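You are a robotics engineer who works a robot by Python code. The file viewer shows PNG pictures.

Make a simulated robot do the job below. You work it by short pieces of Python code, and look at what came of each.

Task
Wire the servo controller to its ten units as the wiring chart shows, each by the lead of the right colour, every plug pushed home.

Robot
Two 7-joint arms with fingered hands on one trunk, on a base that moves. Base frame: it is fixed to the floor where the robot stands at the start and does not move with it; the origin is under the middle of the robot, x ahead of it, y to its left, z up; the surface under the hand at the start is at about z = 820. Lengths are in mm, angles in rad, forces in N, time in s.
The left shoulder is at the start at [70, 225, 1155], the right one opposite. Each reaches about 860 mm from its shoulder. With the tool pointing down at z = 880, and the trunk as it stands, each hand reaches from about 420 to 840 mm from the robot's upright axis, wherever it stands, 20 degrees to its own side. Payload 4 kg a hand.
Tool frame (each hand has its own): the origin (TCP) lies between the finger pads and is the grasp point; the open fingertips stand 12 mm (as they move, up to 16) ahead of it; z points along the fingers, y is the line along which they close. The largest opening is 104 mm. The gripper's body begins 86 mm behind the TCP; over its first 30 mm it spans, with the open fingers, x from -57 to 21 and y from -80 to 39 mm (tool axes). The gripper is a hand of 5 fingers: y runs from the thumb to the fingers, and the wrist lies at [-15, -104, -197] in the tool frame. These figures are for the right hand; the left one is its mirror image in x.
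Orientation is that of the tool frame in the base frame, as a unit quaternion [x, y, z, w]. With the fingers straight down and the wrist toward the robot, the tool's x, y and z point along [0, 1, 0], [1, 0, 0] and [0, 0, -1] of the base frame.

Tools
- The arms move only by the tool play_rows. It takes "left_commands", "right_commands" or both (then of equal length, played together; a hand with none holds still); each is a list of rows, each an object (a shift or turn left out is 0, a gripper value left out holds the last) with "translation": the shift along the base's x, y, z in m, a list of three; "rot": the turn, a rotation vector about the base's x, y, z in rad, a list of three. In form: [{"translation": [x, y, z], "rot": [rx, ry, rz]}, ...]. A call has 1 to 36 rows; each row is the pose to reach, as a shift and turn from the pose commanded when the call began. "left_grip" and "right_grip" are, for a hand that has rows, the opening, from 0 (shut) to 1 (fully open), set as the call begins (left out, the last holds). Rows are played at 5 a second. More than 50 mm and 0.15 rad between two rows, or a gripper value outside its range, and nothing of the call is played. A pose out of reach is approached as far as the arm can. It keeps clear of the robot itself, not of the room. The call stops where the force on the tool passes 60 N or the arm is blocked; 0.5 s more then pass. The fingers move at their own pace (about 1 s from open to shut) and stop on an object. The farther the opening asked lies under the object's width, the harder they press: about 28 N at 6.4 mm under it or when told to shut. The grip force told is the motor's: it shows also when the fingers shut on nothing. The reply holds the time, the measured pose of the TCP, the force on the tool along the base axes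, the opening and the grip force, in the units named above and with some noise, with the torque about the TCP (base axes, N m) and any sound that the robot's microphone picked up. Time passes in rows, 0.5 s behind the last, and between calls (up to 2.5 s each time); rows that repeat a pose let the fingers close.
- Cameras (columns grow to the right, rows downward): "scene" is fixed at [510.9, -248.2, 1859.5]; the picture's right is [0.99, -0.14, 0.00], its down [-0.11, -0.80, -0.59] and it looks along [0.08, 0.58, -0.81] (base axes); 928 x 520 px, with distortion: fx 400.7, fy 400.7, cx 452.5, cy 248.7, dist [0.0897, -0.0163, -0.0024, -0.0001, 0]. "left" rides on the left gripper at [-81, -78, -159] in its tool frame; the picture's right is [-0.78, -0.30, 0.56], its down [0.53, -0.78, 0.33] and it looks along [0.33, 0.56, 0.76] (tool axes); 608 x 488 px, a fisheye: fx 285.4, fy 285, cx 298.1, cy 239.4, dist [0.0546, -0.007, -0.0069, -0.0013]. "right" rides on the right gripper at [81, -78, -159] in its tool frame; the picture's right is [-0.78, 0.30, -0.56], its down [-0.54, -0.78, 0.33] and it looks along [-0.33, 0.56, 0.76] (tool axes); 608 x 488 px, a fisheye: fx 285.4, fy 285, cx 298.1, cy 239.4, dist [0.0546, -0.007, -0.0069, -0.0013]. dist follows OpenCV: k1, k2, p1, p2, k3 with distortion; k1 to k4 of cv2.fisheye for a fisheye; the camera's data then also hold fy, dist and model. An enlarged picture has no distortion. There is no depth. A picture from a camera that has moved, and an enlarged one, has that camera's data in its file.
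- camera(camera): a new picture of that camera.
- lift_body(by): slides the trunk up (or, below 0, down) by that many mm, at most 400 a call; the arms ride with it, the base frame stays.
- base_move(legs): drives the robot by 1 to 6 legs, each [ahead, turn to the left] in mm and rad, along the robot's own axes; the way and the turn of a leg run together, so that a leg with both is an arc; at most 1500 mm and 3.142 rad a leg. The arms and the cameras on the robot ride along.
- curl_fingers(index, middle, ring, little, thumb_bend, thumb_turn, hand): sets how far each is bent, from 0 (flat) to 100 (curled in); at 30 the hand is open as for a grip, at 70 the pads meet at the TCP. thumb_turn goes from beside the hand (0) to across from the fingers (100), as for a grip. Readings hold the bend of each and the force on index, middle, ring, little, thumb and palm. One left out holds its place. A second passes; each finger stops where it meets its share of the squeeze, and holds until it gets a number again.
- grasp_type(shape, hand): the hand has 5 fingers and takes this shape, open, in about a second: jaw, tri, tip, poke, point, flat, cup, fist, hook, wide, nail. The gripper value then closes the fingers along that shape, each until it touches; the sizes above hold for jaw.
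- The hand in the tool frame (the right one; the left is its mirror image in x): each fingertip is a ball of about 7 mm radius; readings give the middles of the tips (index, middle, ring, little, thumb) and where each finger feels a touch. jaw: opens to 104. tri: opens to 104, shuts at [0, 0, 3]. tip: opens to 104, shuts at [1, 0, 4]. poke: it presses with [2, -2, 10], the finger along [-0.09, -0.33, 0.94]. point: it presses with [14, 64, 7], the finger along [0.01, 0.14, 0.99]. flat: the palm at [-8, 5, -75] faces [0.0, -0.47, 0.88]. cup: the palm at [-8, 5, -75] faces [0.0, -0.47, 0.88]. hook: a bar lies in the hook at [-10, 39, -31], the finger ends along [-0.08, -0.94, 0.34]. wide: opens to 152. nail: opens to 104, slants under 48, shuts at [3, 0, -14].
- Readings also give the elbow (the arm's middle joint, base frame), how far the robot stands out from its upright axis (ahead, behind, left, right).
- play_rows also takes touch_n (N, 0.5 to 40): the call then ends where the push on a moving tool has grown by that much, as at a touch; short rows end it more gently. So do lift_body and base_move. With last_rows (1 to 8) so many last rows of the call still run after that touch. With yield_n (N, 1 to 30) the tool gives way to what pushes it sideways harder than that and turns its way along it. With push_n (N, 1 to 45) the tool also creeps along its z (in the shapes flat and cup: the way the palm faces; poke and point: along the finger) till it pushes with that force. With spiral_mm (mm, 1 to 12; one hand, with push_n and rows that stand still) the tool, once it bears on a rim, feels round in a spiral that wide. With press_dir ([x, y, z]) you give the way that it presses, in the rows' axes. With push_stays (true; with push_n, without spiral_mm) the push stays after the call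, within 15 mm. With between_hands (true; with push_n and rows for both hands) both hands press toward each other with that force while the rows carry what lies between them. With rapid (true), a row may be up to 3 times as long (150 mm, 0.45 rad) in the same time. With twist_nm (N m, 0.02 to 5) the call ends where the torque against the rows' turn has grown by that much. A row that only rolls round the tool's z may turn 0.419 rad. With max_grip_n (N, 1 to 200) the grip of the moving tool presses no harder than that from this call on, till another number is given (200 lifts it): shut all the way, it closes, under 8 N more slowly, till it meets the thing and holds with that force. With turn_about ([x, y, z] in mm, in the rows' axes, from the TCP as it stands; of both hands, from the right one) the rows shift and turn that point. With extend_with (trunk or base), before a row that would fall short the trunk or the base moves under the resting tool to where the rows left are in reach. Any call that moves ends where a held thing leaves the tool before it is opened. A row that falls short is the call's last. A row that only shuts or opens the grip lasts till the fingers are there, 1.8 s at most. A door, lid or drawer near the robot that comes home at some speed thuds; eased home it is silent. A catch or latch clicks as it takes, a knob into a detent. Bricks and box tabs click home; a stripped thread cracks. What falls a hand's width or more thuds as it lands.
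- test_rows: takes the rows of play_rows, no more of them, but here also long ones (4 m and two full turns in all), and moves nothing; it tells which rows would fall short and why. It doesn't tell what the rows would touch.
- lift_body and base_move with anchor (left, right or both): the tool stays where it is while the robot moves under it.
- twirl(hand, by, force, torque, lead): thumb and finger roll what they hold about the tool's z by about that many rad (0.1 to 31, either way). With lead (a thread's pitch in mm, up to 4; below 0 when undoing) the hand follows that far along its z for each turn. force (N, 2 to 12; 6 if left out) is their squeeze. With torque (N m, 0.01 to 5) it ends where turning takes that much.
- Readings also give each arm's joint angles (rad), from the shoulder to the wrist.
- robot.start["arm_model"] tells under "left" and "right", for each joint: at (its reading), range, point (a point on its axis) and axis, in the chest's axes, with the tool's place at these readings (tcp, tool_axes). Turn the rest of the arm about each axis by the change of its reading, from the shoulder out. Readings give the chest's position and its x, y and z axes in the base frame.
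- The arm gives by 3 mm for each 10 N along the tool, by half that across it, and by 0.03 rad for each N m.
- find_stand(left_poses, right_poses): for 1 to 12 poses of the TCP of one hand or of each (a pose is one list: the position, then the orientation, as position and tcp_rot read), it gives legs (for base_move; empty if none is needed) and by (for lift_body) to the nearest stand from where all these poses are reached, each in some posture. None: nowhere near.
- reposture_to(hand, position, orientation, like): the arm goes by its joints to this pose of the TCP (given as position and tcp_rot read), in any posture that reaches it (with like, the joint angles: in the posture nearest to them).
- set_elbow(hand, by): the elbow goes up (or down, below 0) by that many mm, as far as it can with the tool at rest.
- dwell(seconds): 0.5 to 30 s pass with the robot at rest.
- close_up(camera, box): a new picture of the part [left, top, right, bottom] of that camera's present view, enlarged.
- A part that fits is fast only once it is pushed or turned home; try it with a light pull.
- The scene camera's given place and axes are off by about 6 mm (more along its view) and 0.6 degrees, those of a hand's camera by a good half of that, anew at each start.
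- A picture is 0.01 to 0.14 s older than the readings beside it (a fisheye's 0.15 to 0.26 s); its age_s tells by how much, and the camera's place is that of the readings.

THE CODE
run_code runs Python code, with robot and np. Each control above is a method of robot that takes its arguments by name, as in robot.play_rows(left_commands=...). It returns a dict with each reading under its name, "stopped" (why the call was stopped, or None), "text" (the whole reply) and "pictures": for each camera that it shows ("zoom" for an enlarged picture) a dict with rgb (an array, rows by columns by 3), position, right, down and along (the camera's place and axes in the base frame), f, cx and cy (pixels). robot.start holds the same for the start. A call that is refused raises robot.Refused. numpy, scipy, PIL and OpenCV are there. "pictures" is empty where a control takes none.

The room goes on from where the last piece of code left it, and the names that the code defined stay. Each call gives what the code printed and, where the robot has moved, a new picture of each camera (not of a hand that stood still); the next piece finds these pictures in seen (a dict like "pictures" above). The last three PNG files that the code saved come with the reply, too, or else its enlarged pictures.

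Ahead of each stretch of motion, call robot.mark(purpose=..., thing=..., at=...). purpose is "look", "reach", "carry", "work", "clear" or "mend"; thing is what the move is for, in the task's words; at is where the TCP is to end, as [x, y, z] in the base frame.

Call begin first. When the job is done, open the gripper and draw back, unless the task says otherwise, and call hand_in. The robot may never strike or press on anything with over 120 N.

Request:
begin()

```text
The code runs in /workdir/runs/start0.
clock: 0.0
left_position: [354.3, 497.6, 1194.0]
left_tcp_rot: [0.708, 0.706, 0.0, 0.0]
left_wrist_force: [-0.2, -0.2, 0.2]
left_ft_torque: [0.0, -0.02, 0.0]
left_opening: 103.5
left_grip_force: 0.1
left_shape: jaw
left_bend: [30.0, 30.0, 30.0, 30.0, 30.0, 97.0]
left_finger forces: [0.0, 0.0, 0.1, 0.0, 0.1, 0.1]
left_fingertips: [[-6.1, 58.3, 2.7], [11.1, 59.3, 4.0], [28.0, 59.9, 0.2], [42.9, 56.5, -18.5], [0.0, -59.3, 2.6]]
left_joint angles: [-0.11, 1.463, 1.079, 1.868, 1.588, -1.899, 0.213]
left_elbow: [78.6, 556.1, 1135.5]
right_position: [436.2, 62.6, 1239.8]
right_tcp_rot: [0.707, 0.707, 0.001, -0.001]
right_wrist_force: [0.5, -0.5, -0.7]
right_ft_torque: [0.0, -0.01, -0.01]
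right_opening: 103.7
right_grip_force: 0.0
right_shape: jaw
right_bend: [30.0, 30.0, 30.0, 30.0, 30.0, 97.0]
right_finger forces: [0.1, 0.0, 0.0, 0.1, 0.1, 0.0]
right_fingertips: [[6.5, 58.0, 3.0], [-10.6, 59.3, 4.4], [-28.3, 59.5, 0.1], [-43.6, 57.1, -18.7], [0.0, -58.1, 2.4]]
right_joint angles: [2.143, 0.126, -1.276, 1.614, -1.635, 1.859, -1.672]
right_elbow: [344.9, -248.1, 1340.3]
trunk travel left (down, up): [-650.0, 290.0]
robot x, y, heading: [2.2, 0.6, -0.005]
stands out: [513.0, 270.0, 614.0, 310.0]
chest position: [0.2, -0.4, 1155.0]
chest axes: [[1.0, 0.0, -0.0001], [0.0, 1.0, -0.0002], [0.0001, 0.0002, 1.0]]
at 0 s; pictures: scene, right, left
```

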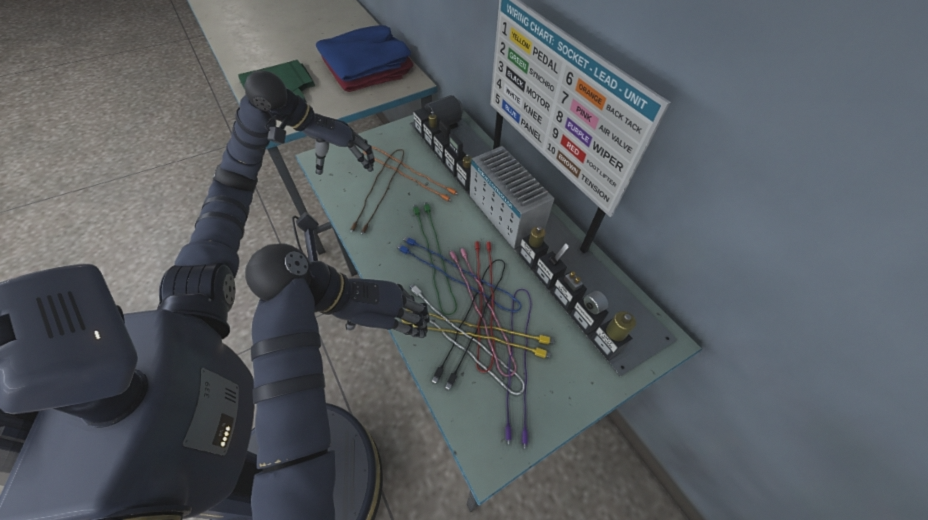

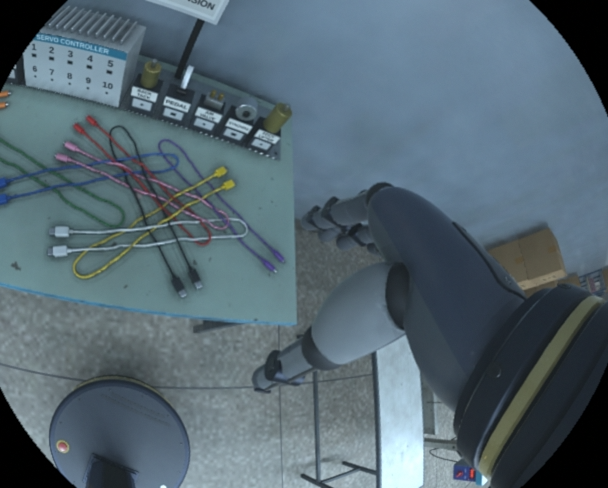

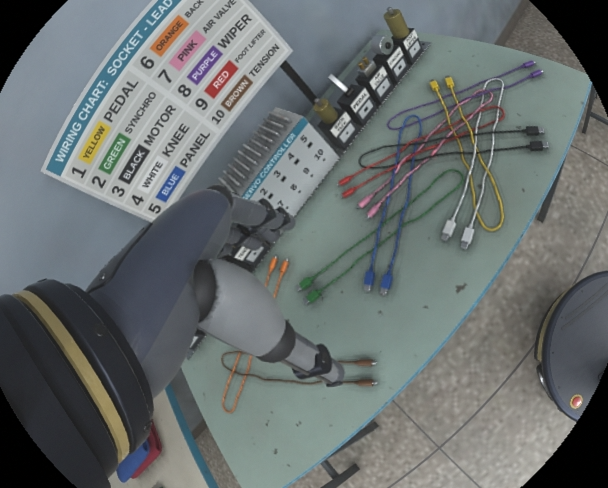

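```python
import numpy as np, cv2, os
from PIL import Image
print(robot.start.keys())
for k,v in robot.start['pictures'].items():
    print(k, {a:(b if a!='rgb' else b.shape) for a,b in v.items()})
print(robot.start['arm_model'])
def save(im,name):
    Image.fromarray(im).save(name)
r=robot.close_up(camera='scene', box=[470,0,690,220]); save(r['pictures']['zoom']['rgb'],'a.png')
print({a:(b if a!='rgb' else b.shape) for a,b in r['pictures']['zoom'].items()})
r=robot.close_up(camera='scene', box=[400,80,560,240]); save(r['pictures']['zoom']['rgb'],'b.png')
r=robot.close_up(camera='scene', box=[500,210,660,370]); save(r['pictures']['zoom']['rgb'],'c.png')
print(r['text'])
```

```text
dict_keys(['stopped', 'text', 'clock', 'left_position', 'left_tcp_rot', 'left_wrist_force', 'left_ft_torque', 'left_opening', 'left_grip_force', 'left_shape', 'left_bend', 'left_finger forces', 'left_fingertips', 'left_joint angles', 'left_elbow', 'right_position', 'right_tcp_rot', 'right_wrist_force', 'right_ft_torque', 'right_opening', 'right_grip_force', 'right_shape', 'right_bend', 'right_finger forces', 'right_fingertips', 'right_joint angles', 'right_elbow', 'trunk travel left (down, up)', 'robot x, y, heading', 'stands out', 'chest position', 'chest axes', 'pictures', 'arm_model'])
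scene {'position': array([ 510.9, -248.2, 1859.5]), 'right': array([ 0.99  , -0.1413,  0.    ]), 'down': array([-0.1143, -0.8006, -0.5883]), 'along': array([ 0.0831,  0.5824, -0.8087]), 'f': 400.7, 'cx': 452.5, 'cy': 248.7, 'fy': 400.7, 'dist': array([ 0.0897, -0.0163, -0.0024, -0.0001,  0.    ]), 'model': 'radial', 'age_s': 0.117, 'rgb': (520, 928, 3)}
right {'position': array([ 358.6,  144.3, 1398.9]), 'right': array([ 0.2977, -0.7757,  0.5565]), 'down': array([-0.7759, -0.5363, -0.3323]), 'along': array([ 0.5561, -0.3329, -0.7615]), 'f': 285.4, 'cx': 298.1, 'cy': 239.4, 'fy': 285.0, 'dist': array([ 0.0546, -0.007 , -0.0069, -0.0013]), 'model': 'fisheye', 'age_s': 0.201, 'rgb': (488, 608, 3)}
left {'position': array([ 276.1,  417.6, 1353.3]), 'right': array([-0.296 , -0.7764, -0.5564]), 'down': array([-0.7759,  0.5351, -0.334 ]), 'along': array([ 0.5571,  0.333 , -0.7608]), 'f': 285.4, 'cx': 298.1, 'cy': 239.4, 'fy': 285.0, 'dist': array([ 0.0546, -0.007 , -0.0069, -0.0013]), 'model': 'fisheye', 'age_s': 0.22, 'rgb': (488, 608, 3)}
{'left': {'at': [-0.11048, 1.46259, 1.07774, 1.8682, 1.5886, -1.89805, 0.21258], 'range': [[-1.15192, 2.96706], [-0.40143, 2.56563], [-2.56563, 2.56563], [0.03491, 2.51327], [-2.86234, 2.86234], [-2.00713, 2.00713], [-3.00197, 3.00197]], 'point': [[69.8, 154.7, 0.1], [69.8, 224.7, 0.1], [68.7, 323.2, -10.5], [77.2, 554.7, -18.9], [134.4, 554.4, 64.6], [249.4, 512.1, 236.2], [282.5, 512.1, 192.3]], 'axis': [[0.0, -1.0, -0.0002], [0.9939, 0.0, -0.11], [0.0119, -0.9942, 0.1072], [0.8238, -0.051, -0.5646], [-0.5453, 0.2004, -0.8139], [-0.1694, -0.9773, -0.1272], [-0.602, 0.0004, 0.7985]], 'slides': [False, False, False, False, False, False, False], 'tcp': [353.9, 497.1, 39.0], 'tool_axes': [[0.0009, 1.0, 0.0002], [1.0, -0.0009, 0.0002], [0.0002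, 0.0002, -1.0]]}, 'right': {'at': [2.14257, 0.12497, -1.27531, 1.61356, -1.63555, 1.8579, -1.6729], 'range': [[-1.15192, 2.96706], [-0.40143, 2.56563], [-2.56563, 2.56563], [0.03491, 2.51327], [-2.86234, 2.86234], [-2.00713, 2.00713], [-3.00197, 3.00197]], 'point': [[69.8, -155.3, 0.0], [69.8, -225.3, 0.0], [152.4, -237.6, 53.2], [344.0, -247.5, 183.4], [351.4, -154.6, 222.8], [331.8, 46.4, 283.2], [364.9, 46.5, 239.3]], 'axis': [[0.0, -1.0, -0.0002], [0.5413, 0.0002, -0.8409], [0.8343, -0.1249, 0.537], [-0.5483, -0.2892, 0.7847], [-0.093, 0.9536, 0.2864], [-0.7939, 0.1026, -0.5993], [0.6026, 0.0014, -0.798]], 'slides': [False, False, False, False, False, False, False], 'tcp': [436.4, 61.8, 86.1], 'tool_axes': [[-0.0003, 1.0, 0.0016], [1.0, 0.0003, 0.001], [0.001, 0.0016, -1.0]]}}
{'position': array([ 510.9, -248.2, 1859.5]), 'right': array([ 0.99  , -0.1413,  0.    ]), 'down': array([-0.1143, -0.8006, -0.5883]), 'along': array([ 0.0831,  0.5824, -0.8087]), 'f': 976.5, 'cx': 162.0, 'cy': 585.6, 'age_s': 0.117, 'rgb': (518, 928, 3)}
3.26 times; it has an f, cx and cy of its own
at 0 s; pictures: a.png, b.png, c.png
```

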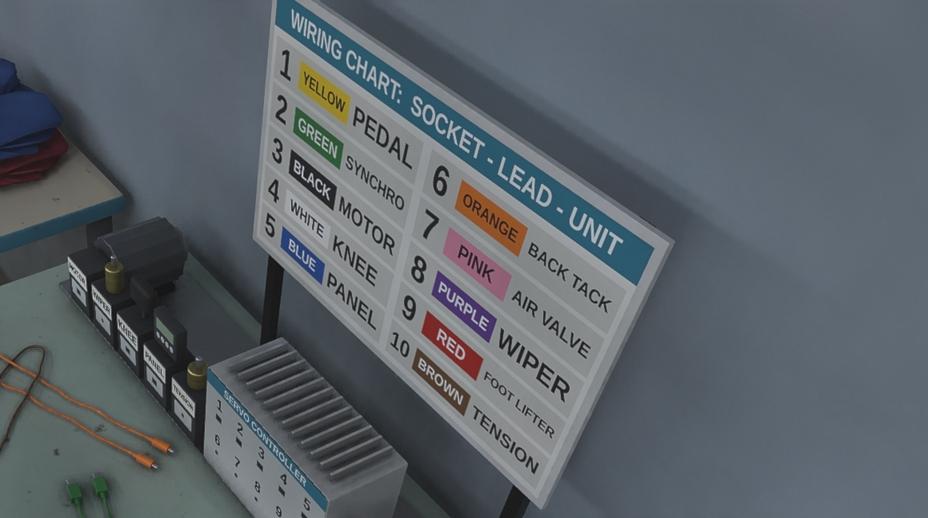

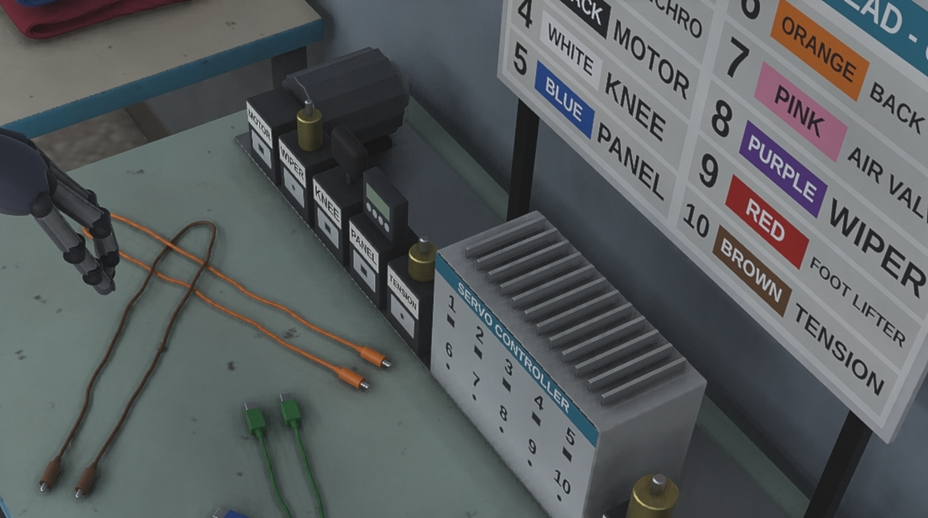

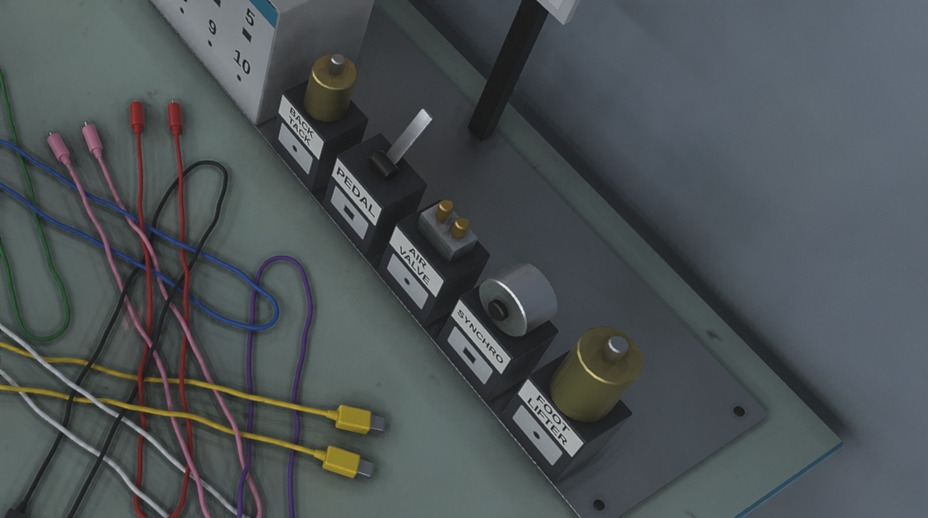

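```python
def zoom(cam, box, name=None):
    r=robot.close_up(camera=cam, box=box); p=r['pictures']['zoom']
    if name: save(p['rgb'],name)
    return p
z1=zoom('right',[0,0,160,120],'a.png')
z2=zoom('right',[120,50,300,170],'b.png')
z3=zoom('right',[0,100,310,320],'c.png')
for z in (z1,z2,z3): print({a:(b if a!='rgb' else b.shape) for a,b in z.items()})
```

```text
{'position': array([ 358.6,  144.3, 1398.9]), 'right': array([ 0.2977, -0.7757,  0.5565]), 'down': array([-0.7759, -0.5363, -0.3323]), 'along': array([ 0.5561, -0.3329, -0.7615]), 'f': 364.2, 'cx': 780.8, 'cy': 780.8, 'age_s': 0.201, 'rgb': (608, 608, 3)}
{'position': array([ 358.6,  144.3, 1398.9]), 'right': array([ 0.2977, -0.7757,  0.5565]), 'down': array([-0.7759, -0.5363, -0.3323]), 'along': array([ 0.5561, -0.3329, -0.7615]), 'f': 725.8, 'cx': 602.3, 'cy': 714.5, 'age_s': 0.201, 'rgb': (608, 608, 3)}
{'position': array([ 358.6,  144.3, 1398.9]), 'right': array([ 0.2977, -0.7757,  0.5565]), 'down': array([-0.7759, -0.5363, -0.3323]), 'along': array([ 0.5561, -0.3329, -0.7615]), 'f': 326.8, 'cx': 593.2, 'cy': 369.9, 'age_s': 0.201, 'rgb': (608, 608, 3)}
at 0 s; pictures: a.png, b.png, c.png
```

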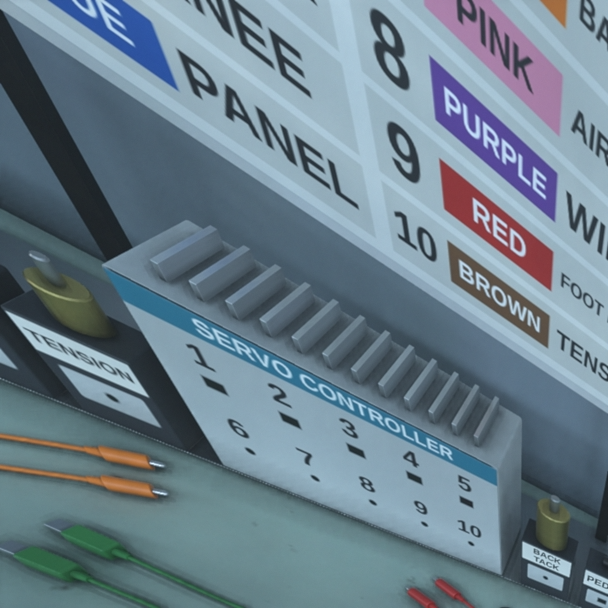

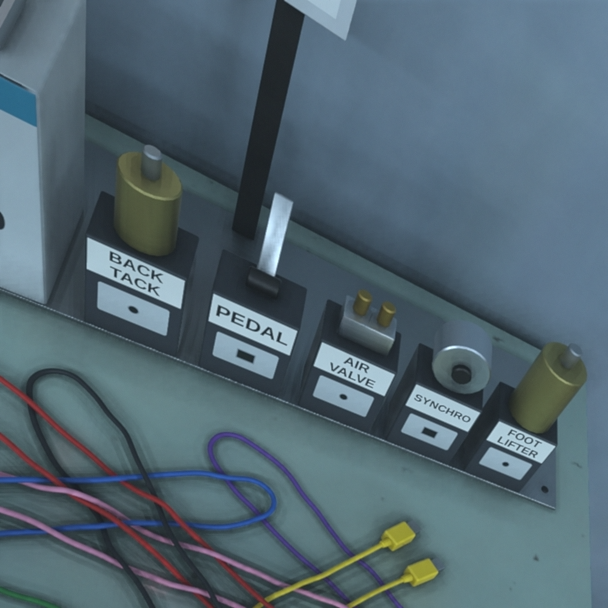

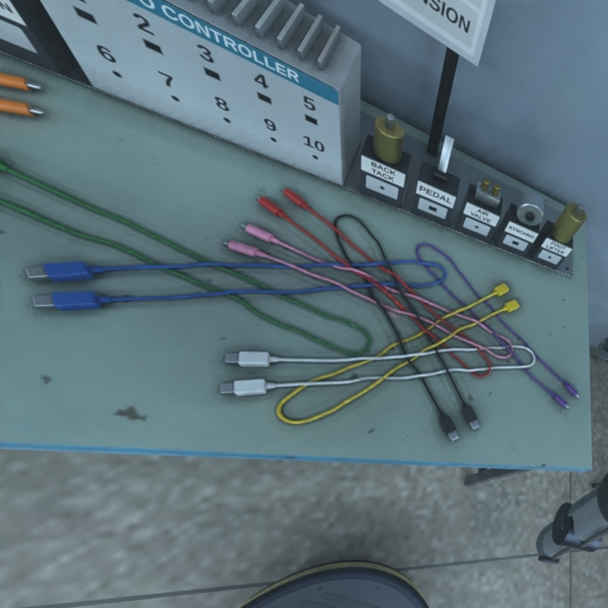

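```python
from scipy.spatial.transform import Rotation as Rot
from scipy.optimize import least_squares
def camR(c): return np.array([c['right'],c['down'],c['along']],float)
def proj(c,P):
    P=np.asarray(P,float); sh=P.shape[:-1]; P=P.reshape(-1,3)
    q=(P-c['position'])@camR(c).T
    m=c.get('model'); fx=c['f']; fy=c.get('fy',fx)
    if m=='fisheye':
        r=np.hypot(q[:,0],q[:,1])+1e-12; th=np.arctan2(r,q[:,2]); k=c['dist']
        td=th*(1+k[0]*th**2+k[1]*th**4+k[2]*th**6+k[3]*th**8)
        x=q[:,0]/r*td; y=q[:,1]/r*td
    else:
        x=q[:,0]/q[:,2]; y=q[:,1]/q[:,2]
        if m=='radial':
            k1,k2,p1,p2,k3=c['dist']; r2=x*x+y*y; g=1+k1*r2+k2*r2**2+k3*r2**3
            x,y=x*g+2*p1*x*y+p2*(r2+2*x*x), y*g+p1*(r2+2*y*y)+2*p2*x*y
    return np.stack([fx*x+c['cx'],fy*y+c['cy']],-1).reshape(sh+(2,))
def ray(c,uv):
    m=c.get('model'); fx=c['f']; fy=c.get('fy',fx)
    x=(uv[0]-c['cx'])/fx; y=(uv[1]-c['cy'])/fy
    if m=='fisheye':
        td=np.hypot(x,y)+1e-12; k=c['dist']; th=td
        for _ in range(30): th=td/(1+k[0]*th**2+k[1]*th**4+k[2]*th**6+k[3]*th**8)
        d=np.array([x/td*np.sin(th),y/td*np.sin(th),np.cos(th)])
    elif m=='radial':
        p=cv2.undistortPoints(np.array([[[x,y]]],float),np.eye(3),np.array(c['dist']))[0,0]; d=np.array([p[0],p[1],1.])
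    else: d=np.array([x,y,1.])
    d=d@camR(c); return d/np.linalg.norm(d)
def onz(c,uv,z):
    d=ray(c,uv); return c['position']+d*(z-c['position'][2])/d[2]
def onplane(c,uv,p0,n):
    d=ray(c,uv); return c['position']+d*np.dot(np.array(p0)-c['position'],n)/np.dot(d,n)
def tri(obs):
    A=np.zeros((3,3)); b=np.zeros(3)
    for c,uv in obs:
        d=ray(c,uv); M=np.eye(3)-np.outer(d,d); A+=M; b+=M@c['position']
    P=np.linalg.solve(A,b)
    res=[np.linalg.norm(np.cross(P-c['position'],ray(c,uv))) for c,uv in obs]
    return P,np.round(res,1)
def ortho(c,o,ex,ey,w,h,s):
    # picture of plane: pixel (i,j) = o + ex*i/s + ey*j/s
    I,J=np.meshgrid(np.arange(w),np.arange(h))
    P=np.array(o,float)+I[...,None]/s*np.array(ex,float)+J[...,None]/s*np.array(ey,float)
    uv=proj(c,P).astype(np.float32)
    return cv2.remap(c['rgb'],uv[...,0],uv[...,1],cv2.INTER_CUBIC)
S0=robot.start['pictures']
ims=[]
for n,k in zip('abc',['scene','right','left']):
    im=ortho(S0[k],[1100,900,820],[0,-1,0],[-1,0,0],1100,900,1).copy()
    for y in range(-200,901,100):
        cv2.line(im,(900-y,0),(900-y,899),(255,255,0),1); cv2.putText(im,str(y),(900-y+2,12),0,0.45,(255,255,0),1)
    for x in range(200,1101,100):
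        cv2.line(im,(0,1100-x),(1099,1100-x),(255,255,0),1); cv2.putText(im,str(x),(2,1100-x-2),0,0.45,(255,255,0),1)
    save(im,n+'.png')
```

```text
at 0 s; pictures: a.png, b.png, c.png
```

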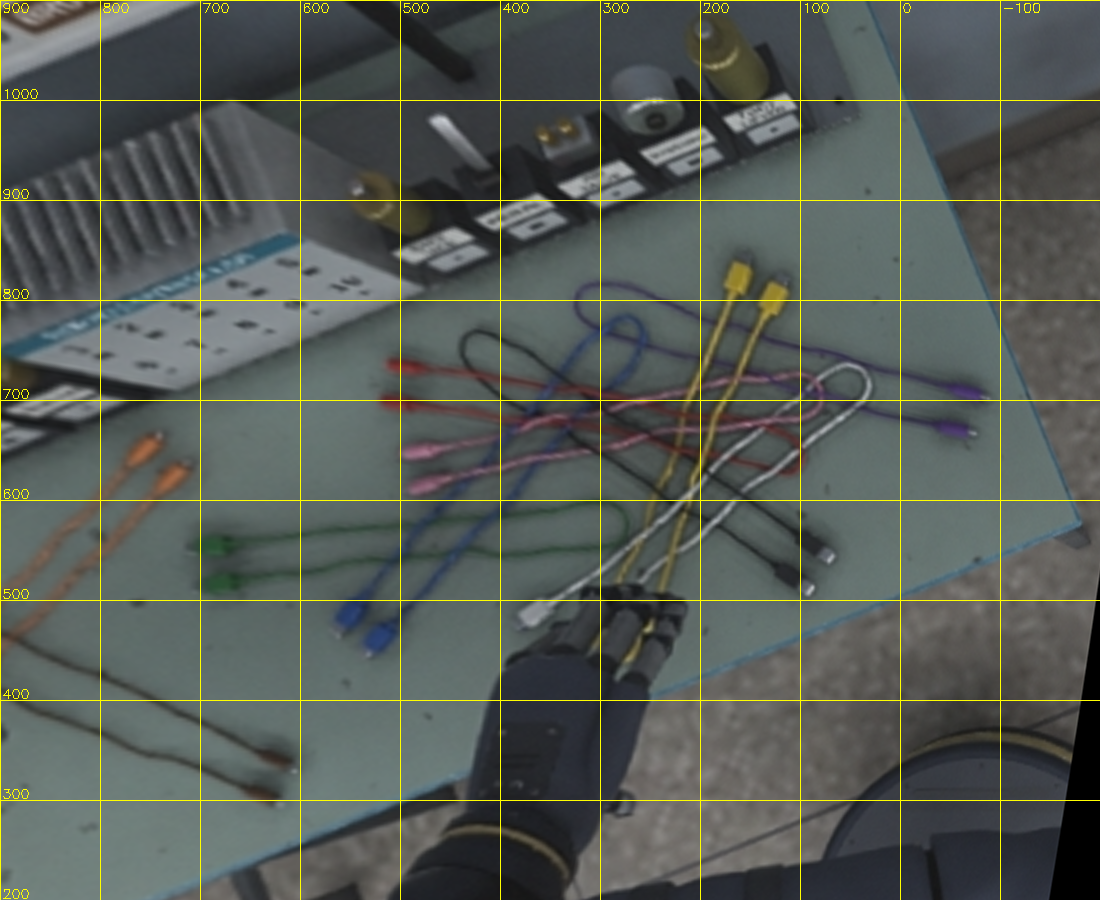

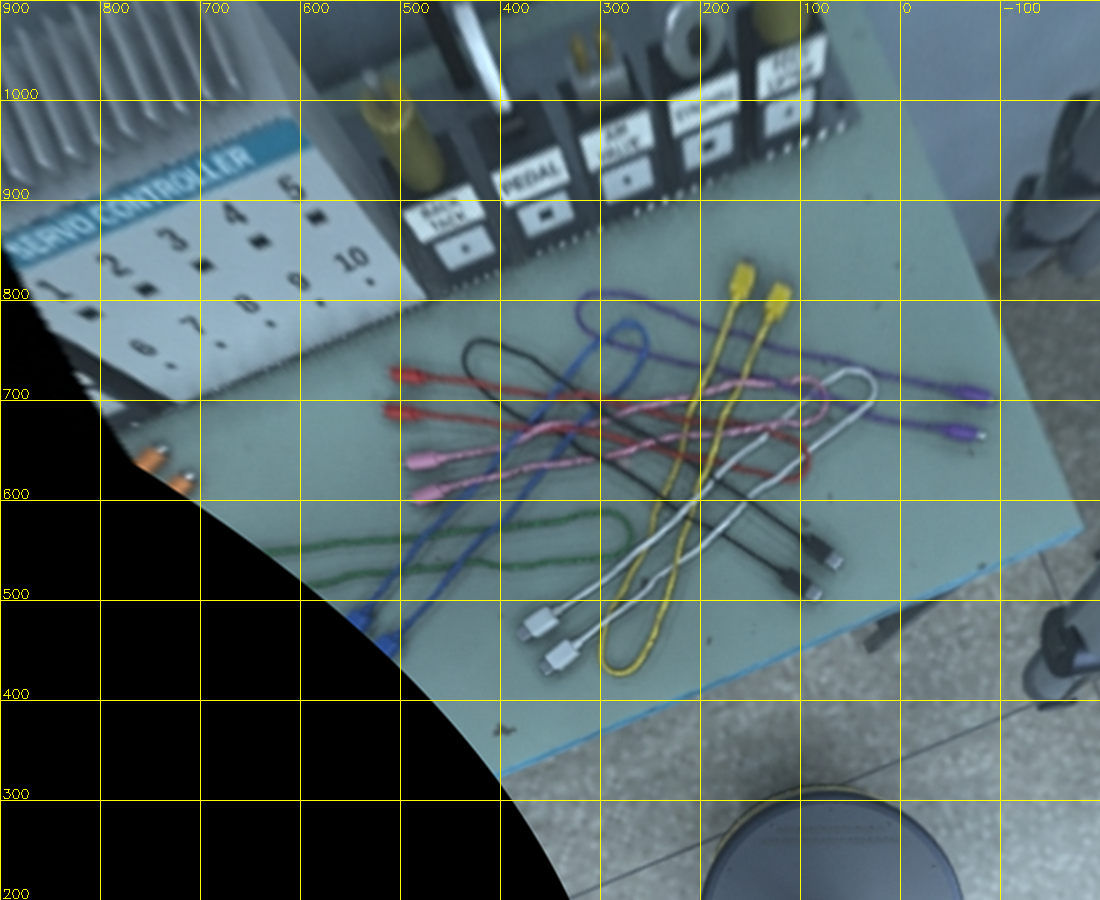

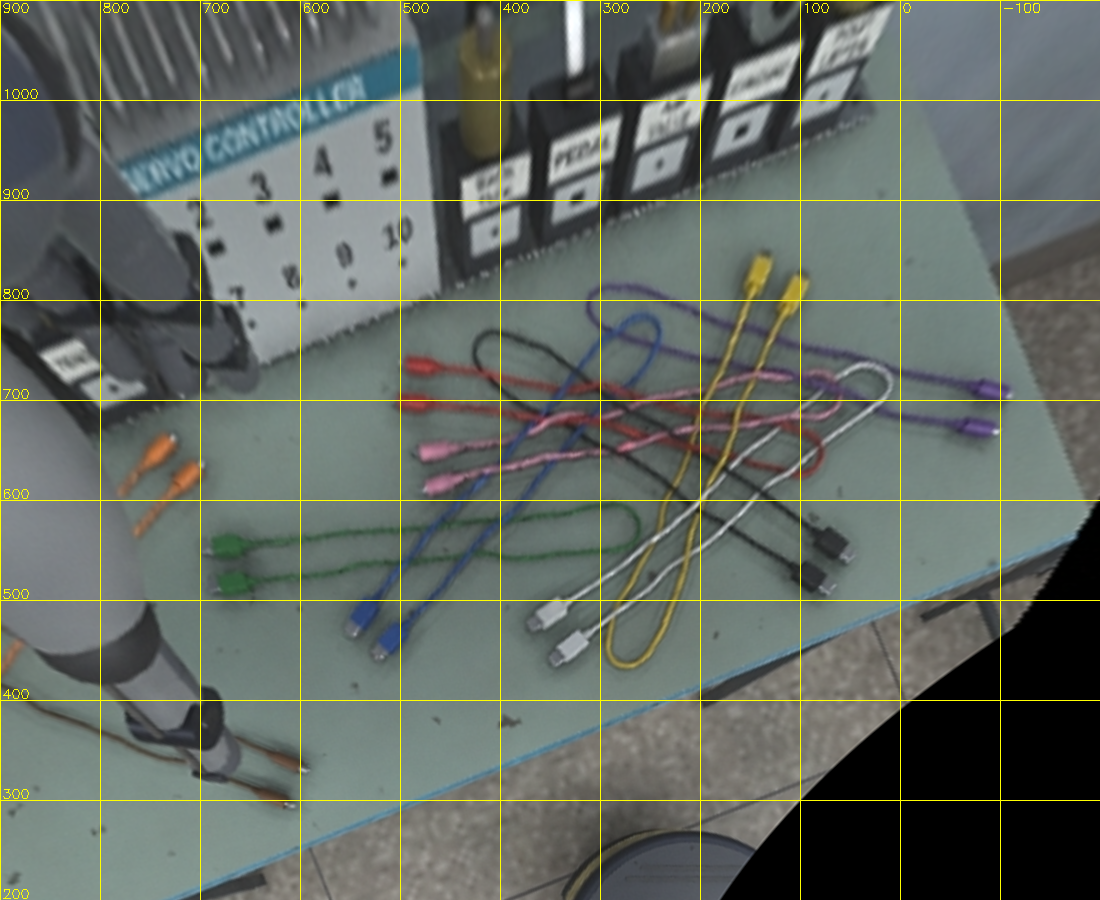

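```python
import time
t=time.time()
def zoomat(cam,c,P,half=None,name=None):
    uv=proj(c,P); W,H=(928,520) if cam=='scene' else (608,488)
    if half is None: half=(77,43) if cam=='scene' else (40,40)
    if np.isscalar(half): half=(half,half*520/928) if cam=='scene' else (half,half)
    b=[int(max(0,uv[0]-half[0])),int(max(0,uv[1]-half[1])),int(min(W,uv[0]+half[0])),int(min(H,uv[1]+half[1]))]
    return zoom(cam,b,name)
za=zoomat('scene',S0['scene'],[800,140,825],name='a.png')
zb=zoomat('right',S0['right'],[470,350,825],half=25,name='b.png')
zc=zoomat('left',S0['left'],[490,530,825],half=25,name='c.png')
print(time.time()-t)
for z in (za,zb,zc): print(z['f'])
```

```text
7.031601428985596
2430.0
1756.0
2268.1
at 0 s; pictures: a.png, b.png, c.png
```

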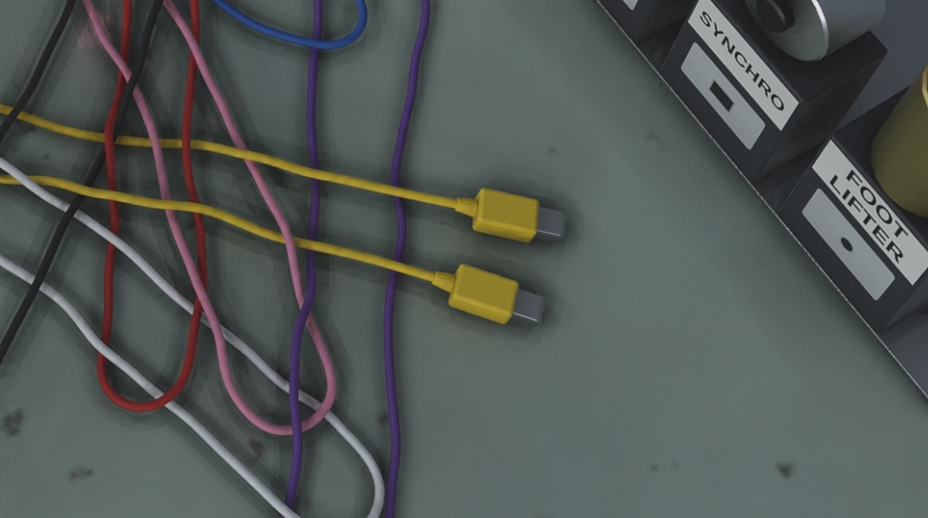

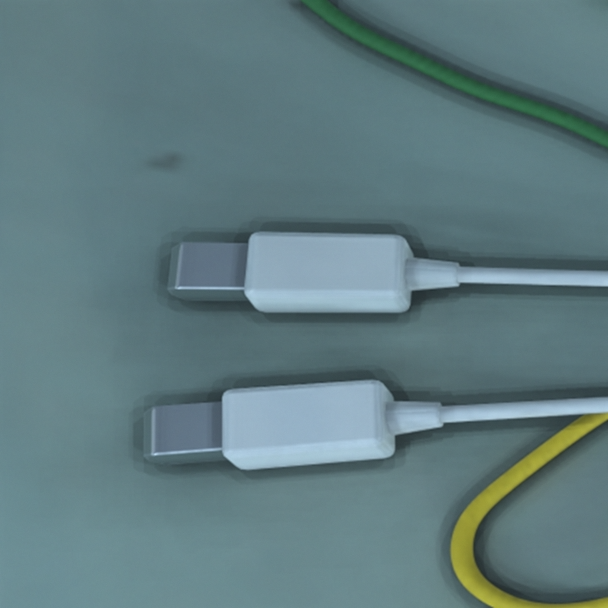

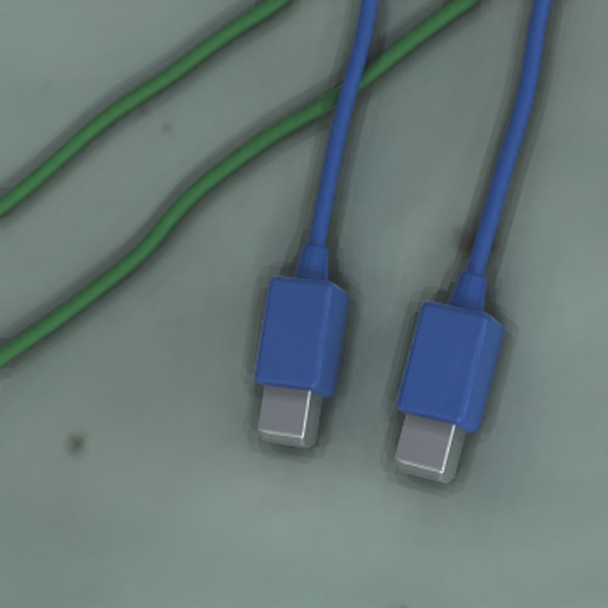

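```python
zs=zoomat('scene',S0['scene'],[752,610,890],half=77,name='a.png')
zr=zoomat('right',S0['right'],[752,610,890],half=55,name='b.png')
zl=zoomat('left',S0['left'],[752,590,890],half=55,name='c.png')
for z in (zs,zr,zl): print(z['f'])
```

```text
2428.0
364.7
1493.8
at 0 s; pictures: a.png, b.png, c.png
```

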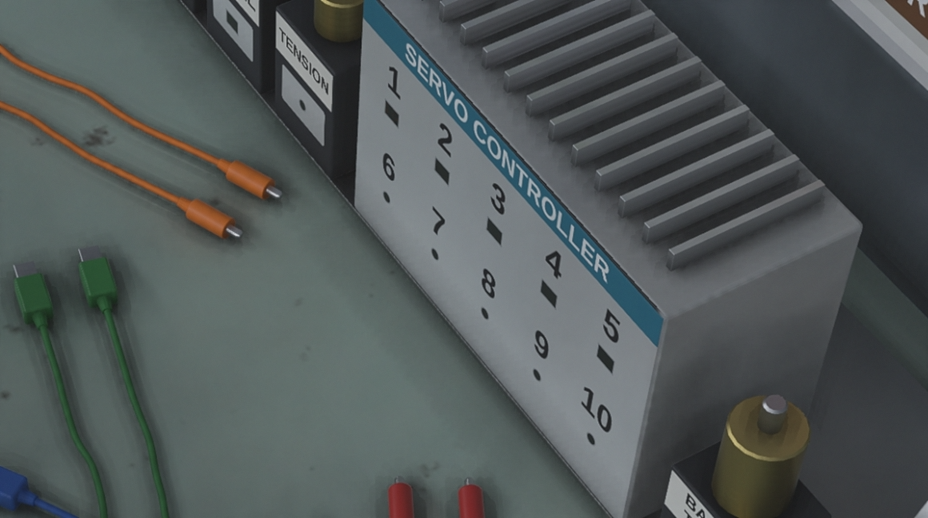

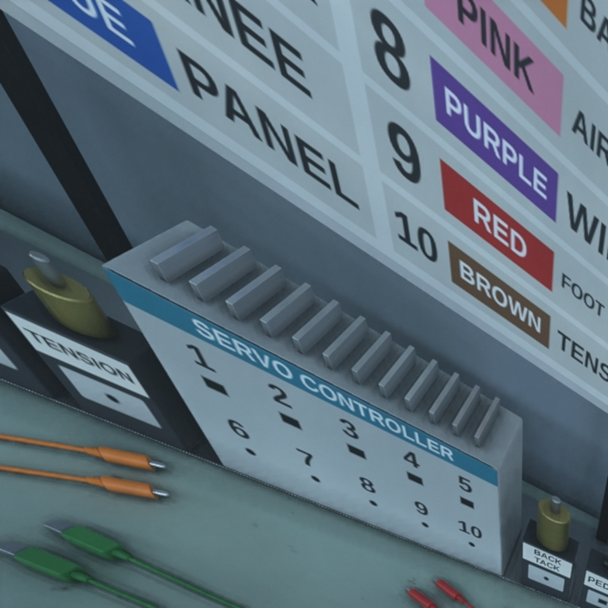

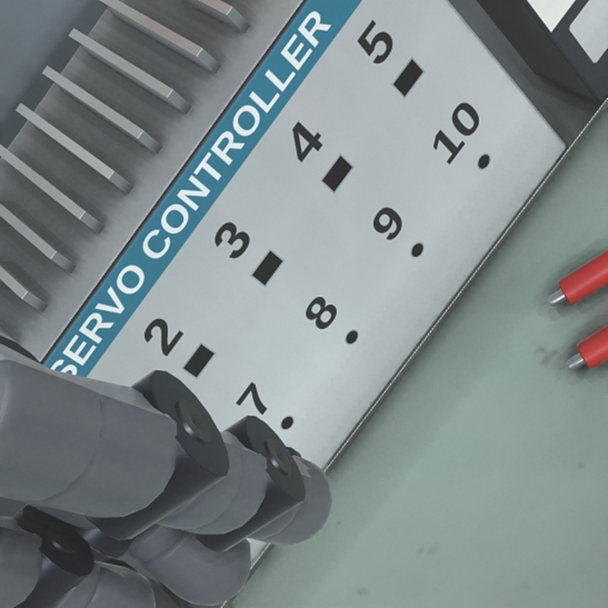

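```python
from scipy import ndimage as ndi
def blob(c,uv,rad=14):
    g=c['rgb'].astype(float).mean(2); x0,y0=int(uv[0]),int(uv[1])
    xa,ya=max(0,x0-rad),max(0,y0-rad)
    w=g[ya:y0+rad+1,xa:x0+rad+1]
    lo=np.percentile(w[max(0,y0-ya-3):y0-ya+4,max(0,x0-xa-3):x0-xa+4],10); hi=np.percentile(w,80)
    m=w<(lo+hi)/2; L,n=ndi.label(m)
    yy,xx=np.nonzero(m); i=np.argmin((yy+ya-uv[1])**2+(xx+xa-uv[0])**2); m=L==L[yy[i],xx[i]]
    md=ndi.binary_dilation(m,iterations=2); wt=np.clip((hi-w)/(hi-lo),0,1)*md
    wt=np.clip((wt-0.2)/0.6,0,1)
    Y,X=np.mgrid[:w.shape[0],:w.shape[1]]
    return np.array([(wt*X).sum()/wt.sum()+xa,(wt*Y).sum()/wt.sum()+ya])
OB={}  # name -> list of (camname, camdict, uv)
def add(name,cn,c,uv,rad=None):
    uv=blob(c,uv,rad) if rad else np.array(uv,float)
    OB.setdefault(name,[]).append((cn,c,uv))
for i,uv in enumerate([(391,114),(442,170),(494,231),(548,293),(605,357),(386,197),(435,254),(485,313),(536,375),(591,439)]): add(f's{i+1}','scene',zs,uv,18 if i<5 else 10)
for i,uv in enumerate([(214,385),(290,420),(356,451),(414,478),(466,502),(249,451),(315,478),(373,503),(424,524),(471,543)]): add(f's{i+1}','right',zr,uv,15 if i<5 else 7)
for i,uv in zip([2,3,4,5,7,8,9,10],[(199,360),(266,268),(336,174),(408,77),(287,422),(351,337),(417,249),(484,161)]): add(f's{i}','left',zl,uv,24 if i<6 else 12)
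for uv,n in zip([(133,310),(245,356),(343,397),(429,432),(505,464)],['BACK','PEDAL','AIR','SYN','FOOT']): add(n,'right',z2,uv,10)
for k,v in OB.items():
    if len(v)>1:
        P,r=tri([(c,uv) for _,c,uv in v]); print(k,P.round(1),r)
zs2=zoomat('scene',S0['scene'],[900,270,860],half=77,name='a.png')
zl2=zoomat('left',S0['left'],[890,280,860],half=50,name='b.png')
zs3=zoomat('scene',S0['scene'],[610,970,860],half=77,name='c.png')
```

```text
s1 [727.6 717.2 899.4] [1.1 1.1]
s2 [733.2 635.7 928.8] [6.7 8.1 5.9]
s3 [752.2 589.5 928.9] [6.5 7.7 5.8]
s4 [771.1 543.4 929. ] [6.3 7.3 5.7]
s5 [790.1 497.1 929.1] [6.1 6.9 5.6]
s6 [728.6 719.8 828.5] [0.2 0.2]
s7 [732.9 635.2 864.3] [7.3 8.2 6.1]
s8 [751.7 589.  864.4] [7.1 7.8 6. ]
s9 [770.7 542.8 864.5] [6.9 7.4 5.9]
s10 [789.7 496.6 864.6] [6.7 7.  5.8]
at 0 s; pictures: a.png, b.png, c.png
```

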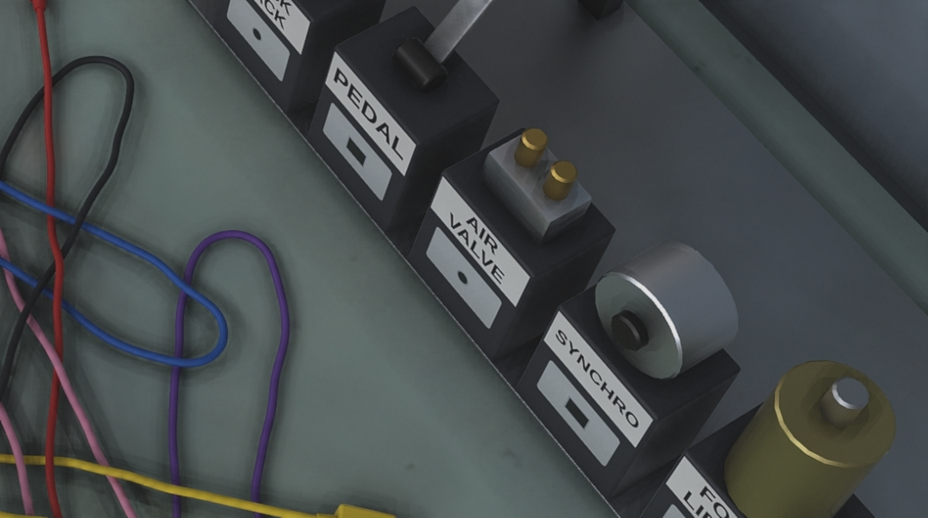

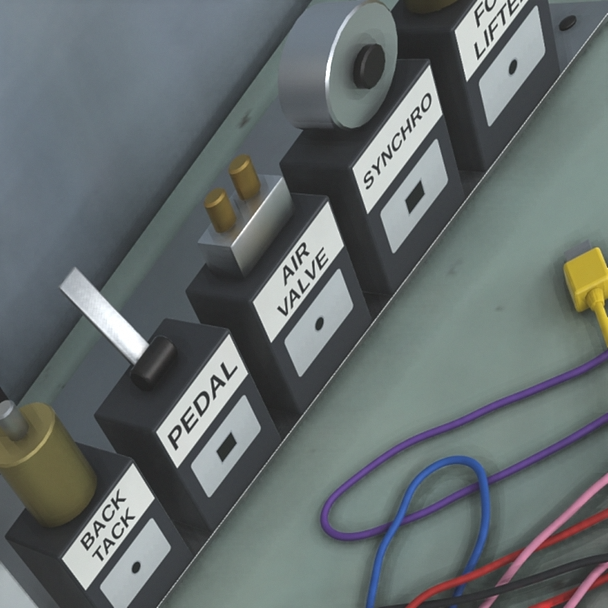

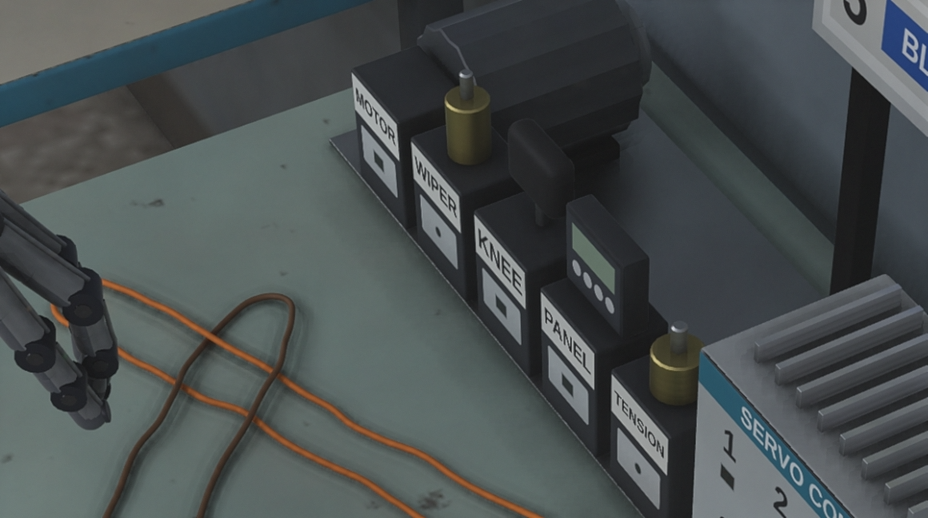

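```python
for uv,n in zip([(257,34),(357,151),(462,278),(577,412)],['BACK','PEDAL','AIR','SYN']): add(n,'scene',zs2,uv,11)
add('FOOT','scene',za,(847,244),11)
for uv,n in zip([(136,568),(226,447),(319,324),(415,196),(513,66)],['BACK','PEDAL','AIR','SYN','FOOT']): add(n,'left',zl2,uv,14)
for uv,n in zip([(378,162),(438,232),(501,305),(568,385),(638,468)],['MOTOR','WIPER','KNEE','PANEL','TENS']): add(n,'scene',zs3,uv,9)
add('TENS','right',zr,(111,397),9)
MOS={'scene':[zs,zs2,zs3,za],'right':[],'left':[zl,zl2]}
t=time.time()
for y in (130,210,290,370,440):
    for x in (380,510):
        MOS['scene'].append(zoom('scene',[x-77,y-43,x+77,y+43]))
for y in (170,250,330,400):
    MOS['scene'].append(zoom('scene',[450-77,y-43,450+77,y+43]))
for x in (50,115,180,245):
    for y in (130,200,270):
        MOS['right'].append(zoom('right',[x-40,y-40,x+40,y+40]))
for x,y in [(290,280),(360,290),(370,200),(440,230),(470,160),(400,130),(530,140),(520,80),(450,90),(360,370),(240,380)]:
    MOS['left'].append(zoom('left',[x-42,y-42,x+42,y+42]))
print(time.time()-t)
def mosaic(cs,o,ex,ey,w,h,s,base=None):
    I,J=np.meshgrid(np.arange(w),np.arange(h))
    P=np.array(o,float)+I[...,None]/s*np.array(ex,float)+J[...,None]/s*np.array(ey,float)
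    out=np.zeros((h,w,3),np.uint8); best=np.zeros((h,w))
    for c in ([base] if base is not None else [])+list(cs):
        uv=proj(c,P).astype(np.float32); H,W=c['rgb'].shape[:2]
        m=np.minimum(np.minimum(uv[...,0],W-1-uv[...,0]),np.minimum(uv[...,1],H-1-uv[...,1]))
        sc=np.where(m>1,c['f']+m*0.5,0)
        im=cv2.remap(c['rgb'],uv[...,0],uv[...,1],cv2.INTER_LINEAR)
        k=sc>best; out[k]=im[k]; best[k]=sc[k]
    return out
for n,k in zip('abc',['scene','right','left']):
    save(mosaic(MOS[k],[950,1100,820],[0,-1,0],[-1,0,0],1500,900,1.2,S0[k]),n+'.png')
```

```text
83.29883480072021
at 0 s; pictures: a.png, b.png, c.png
```

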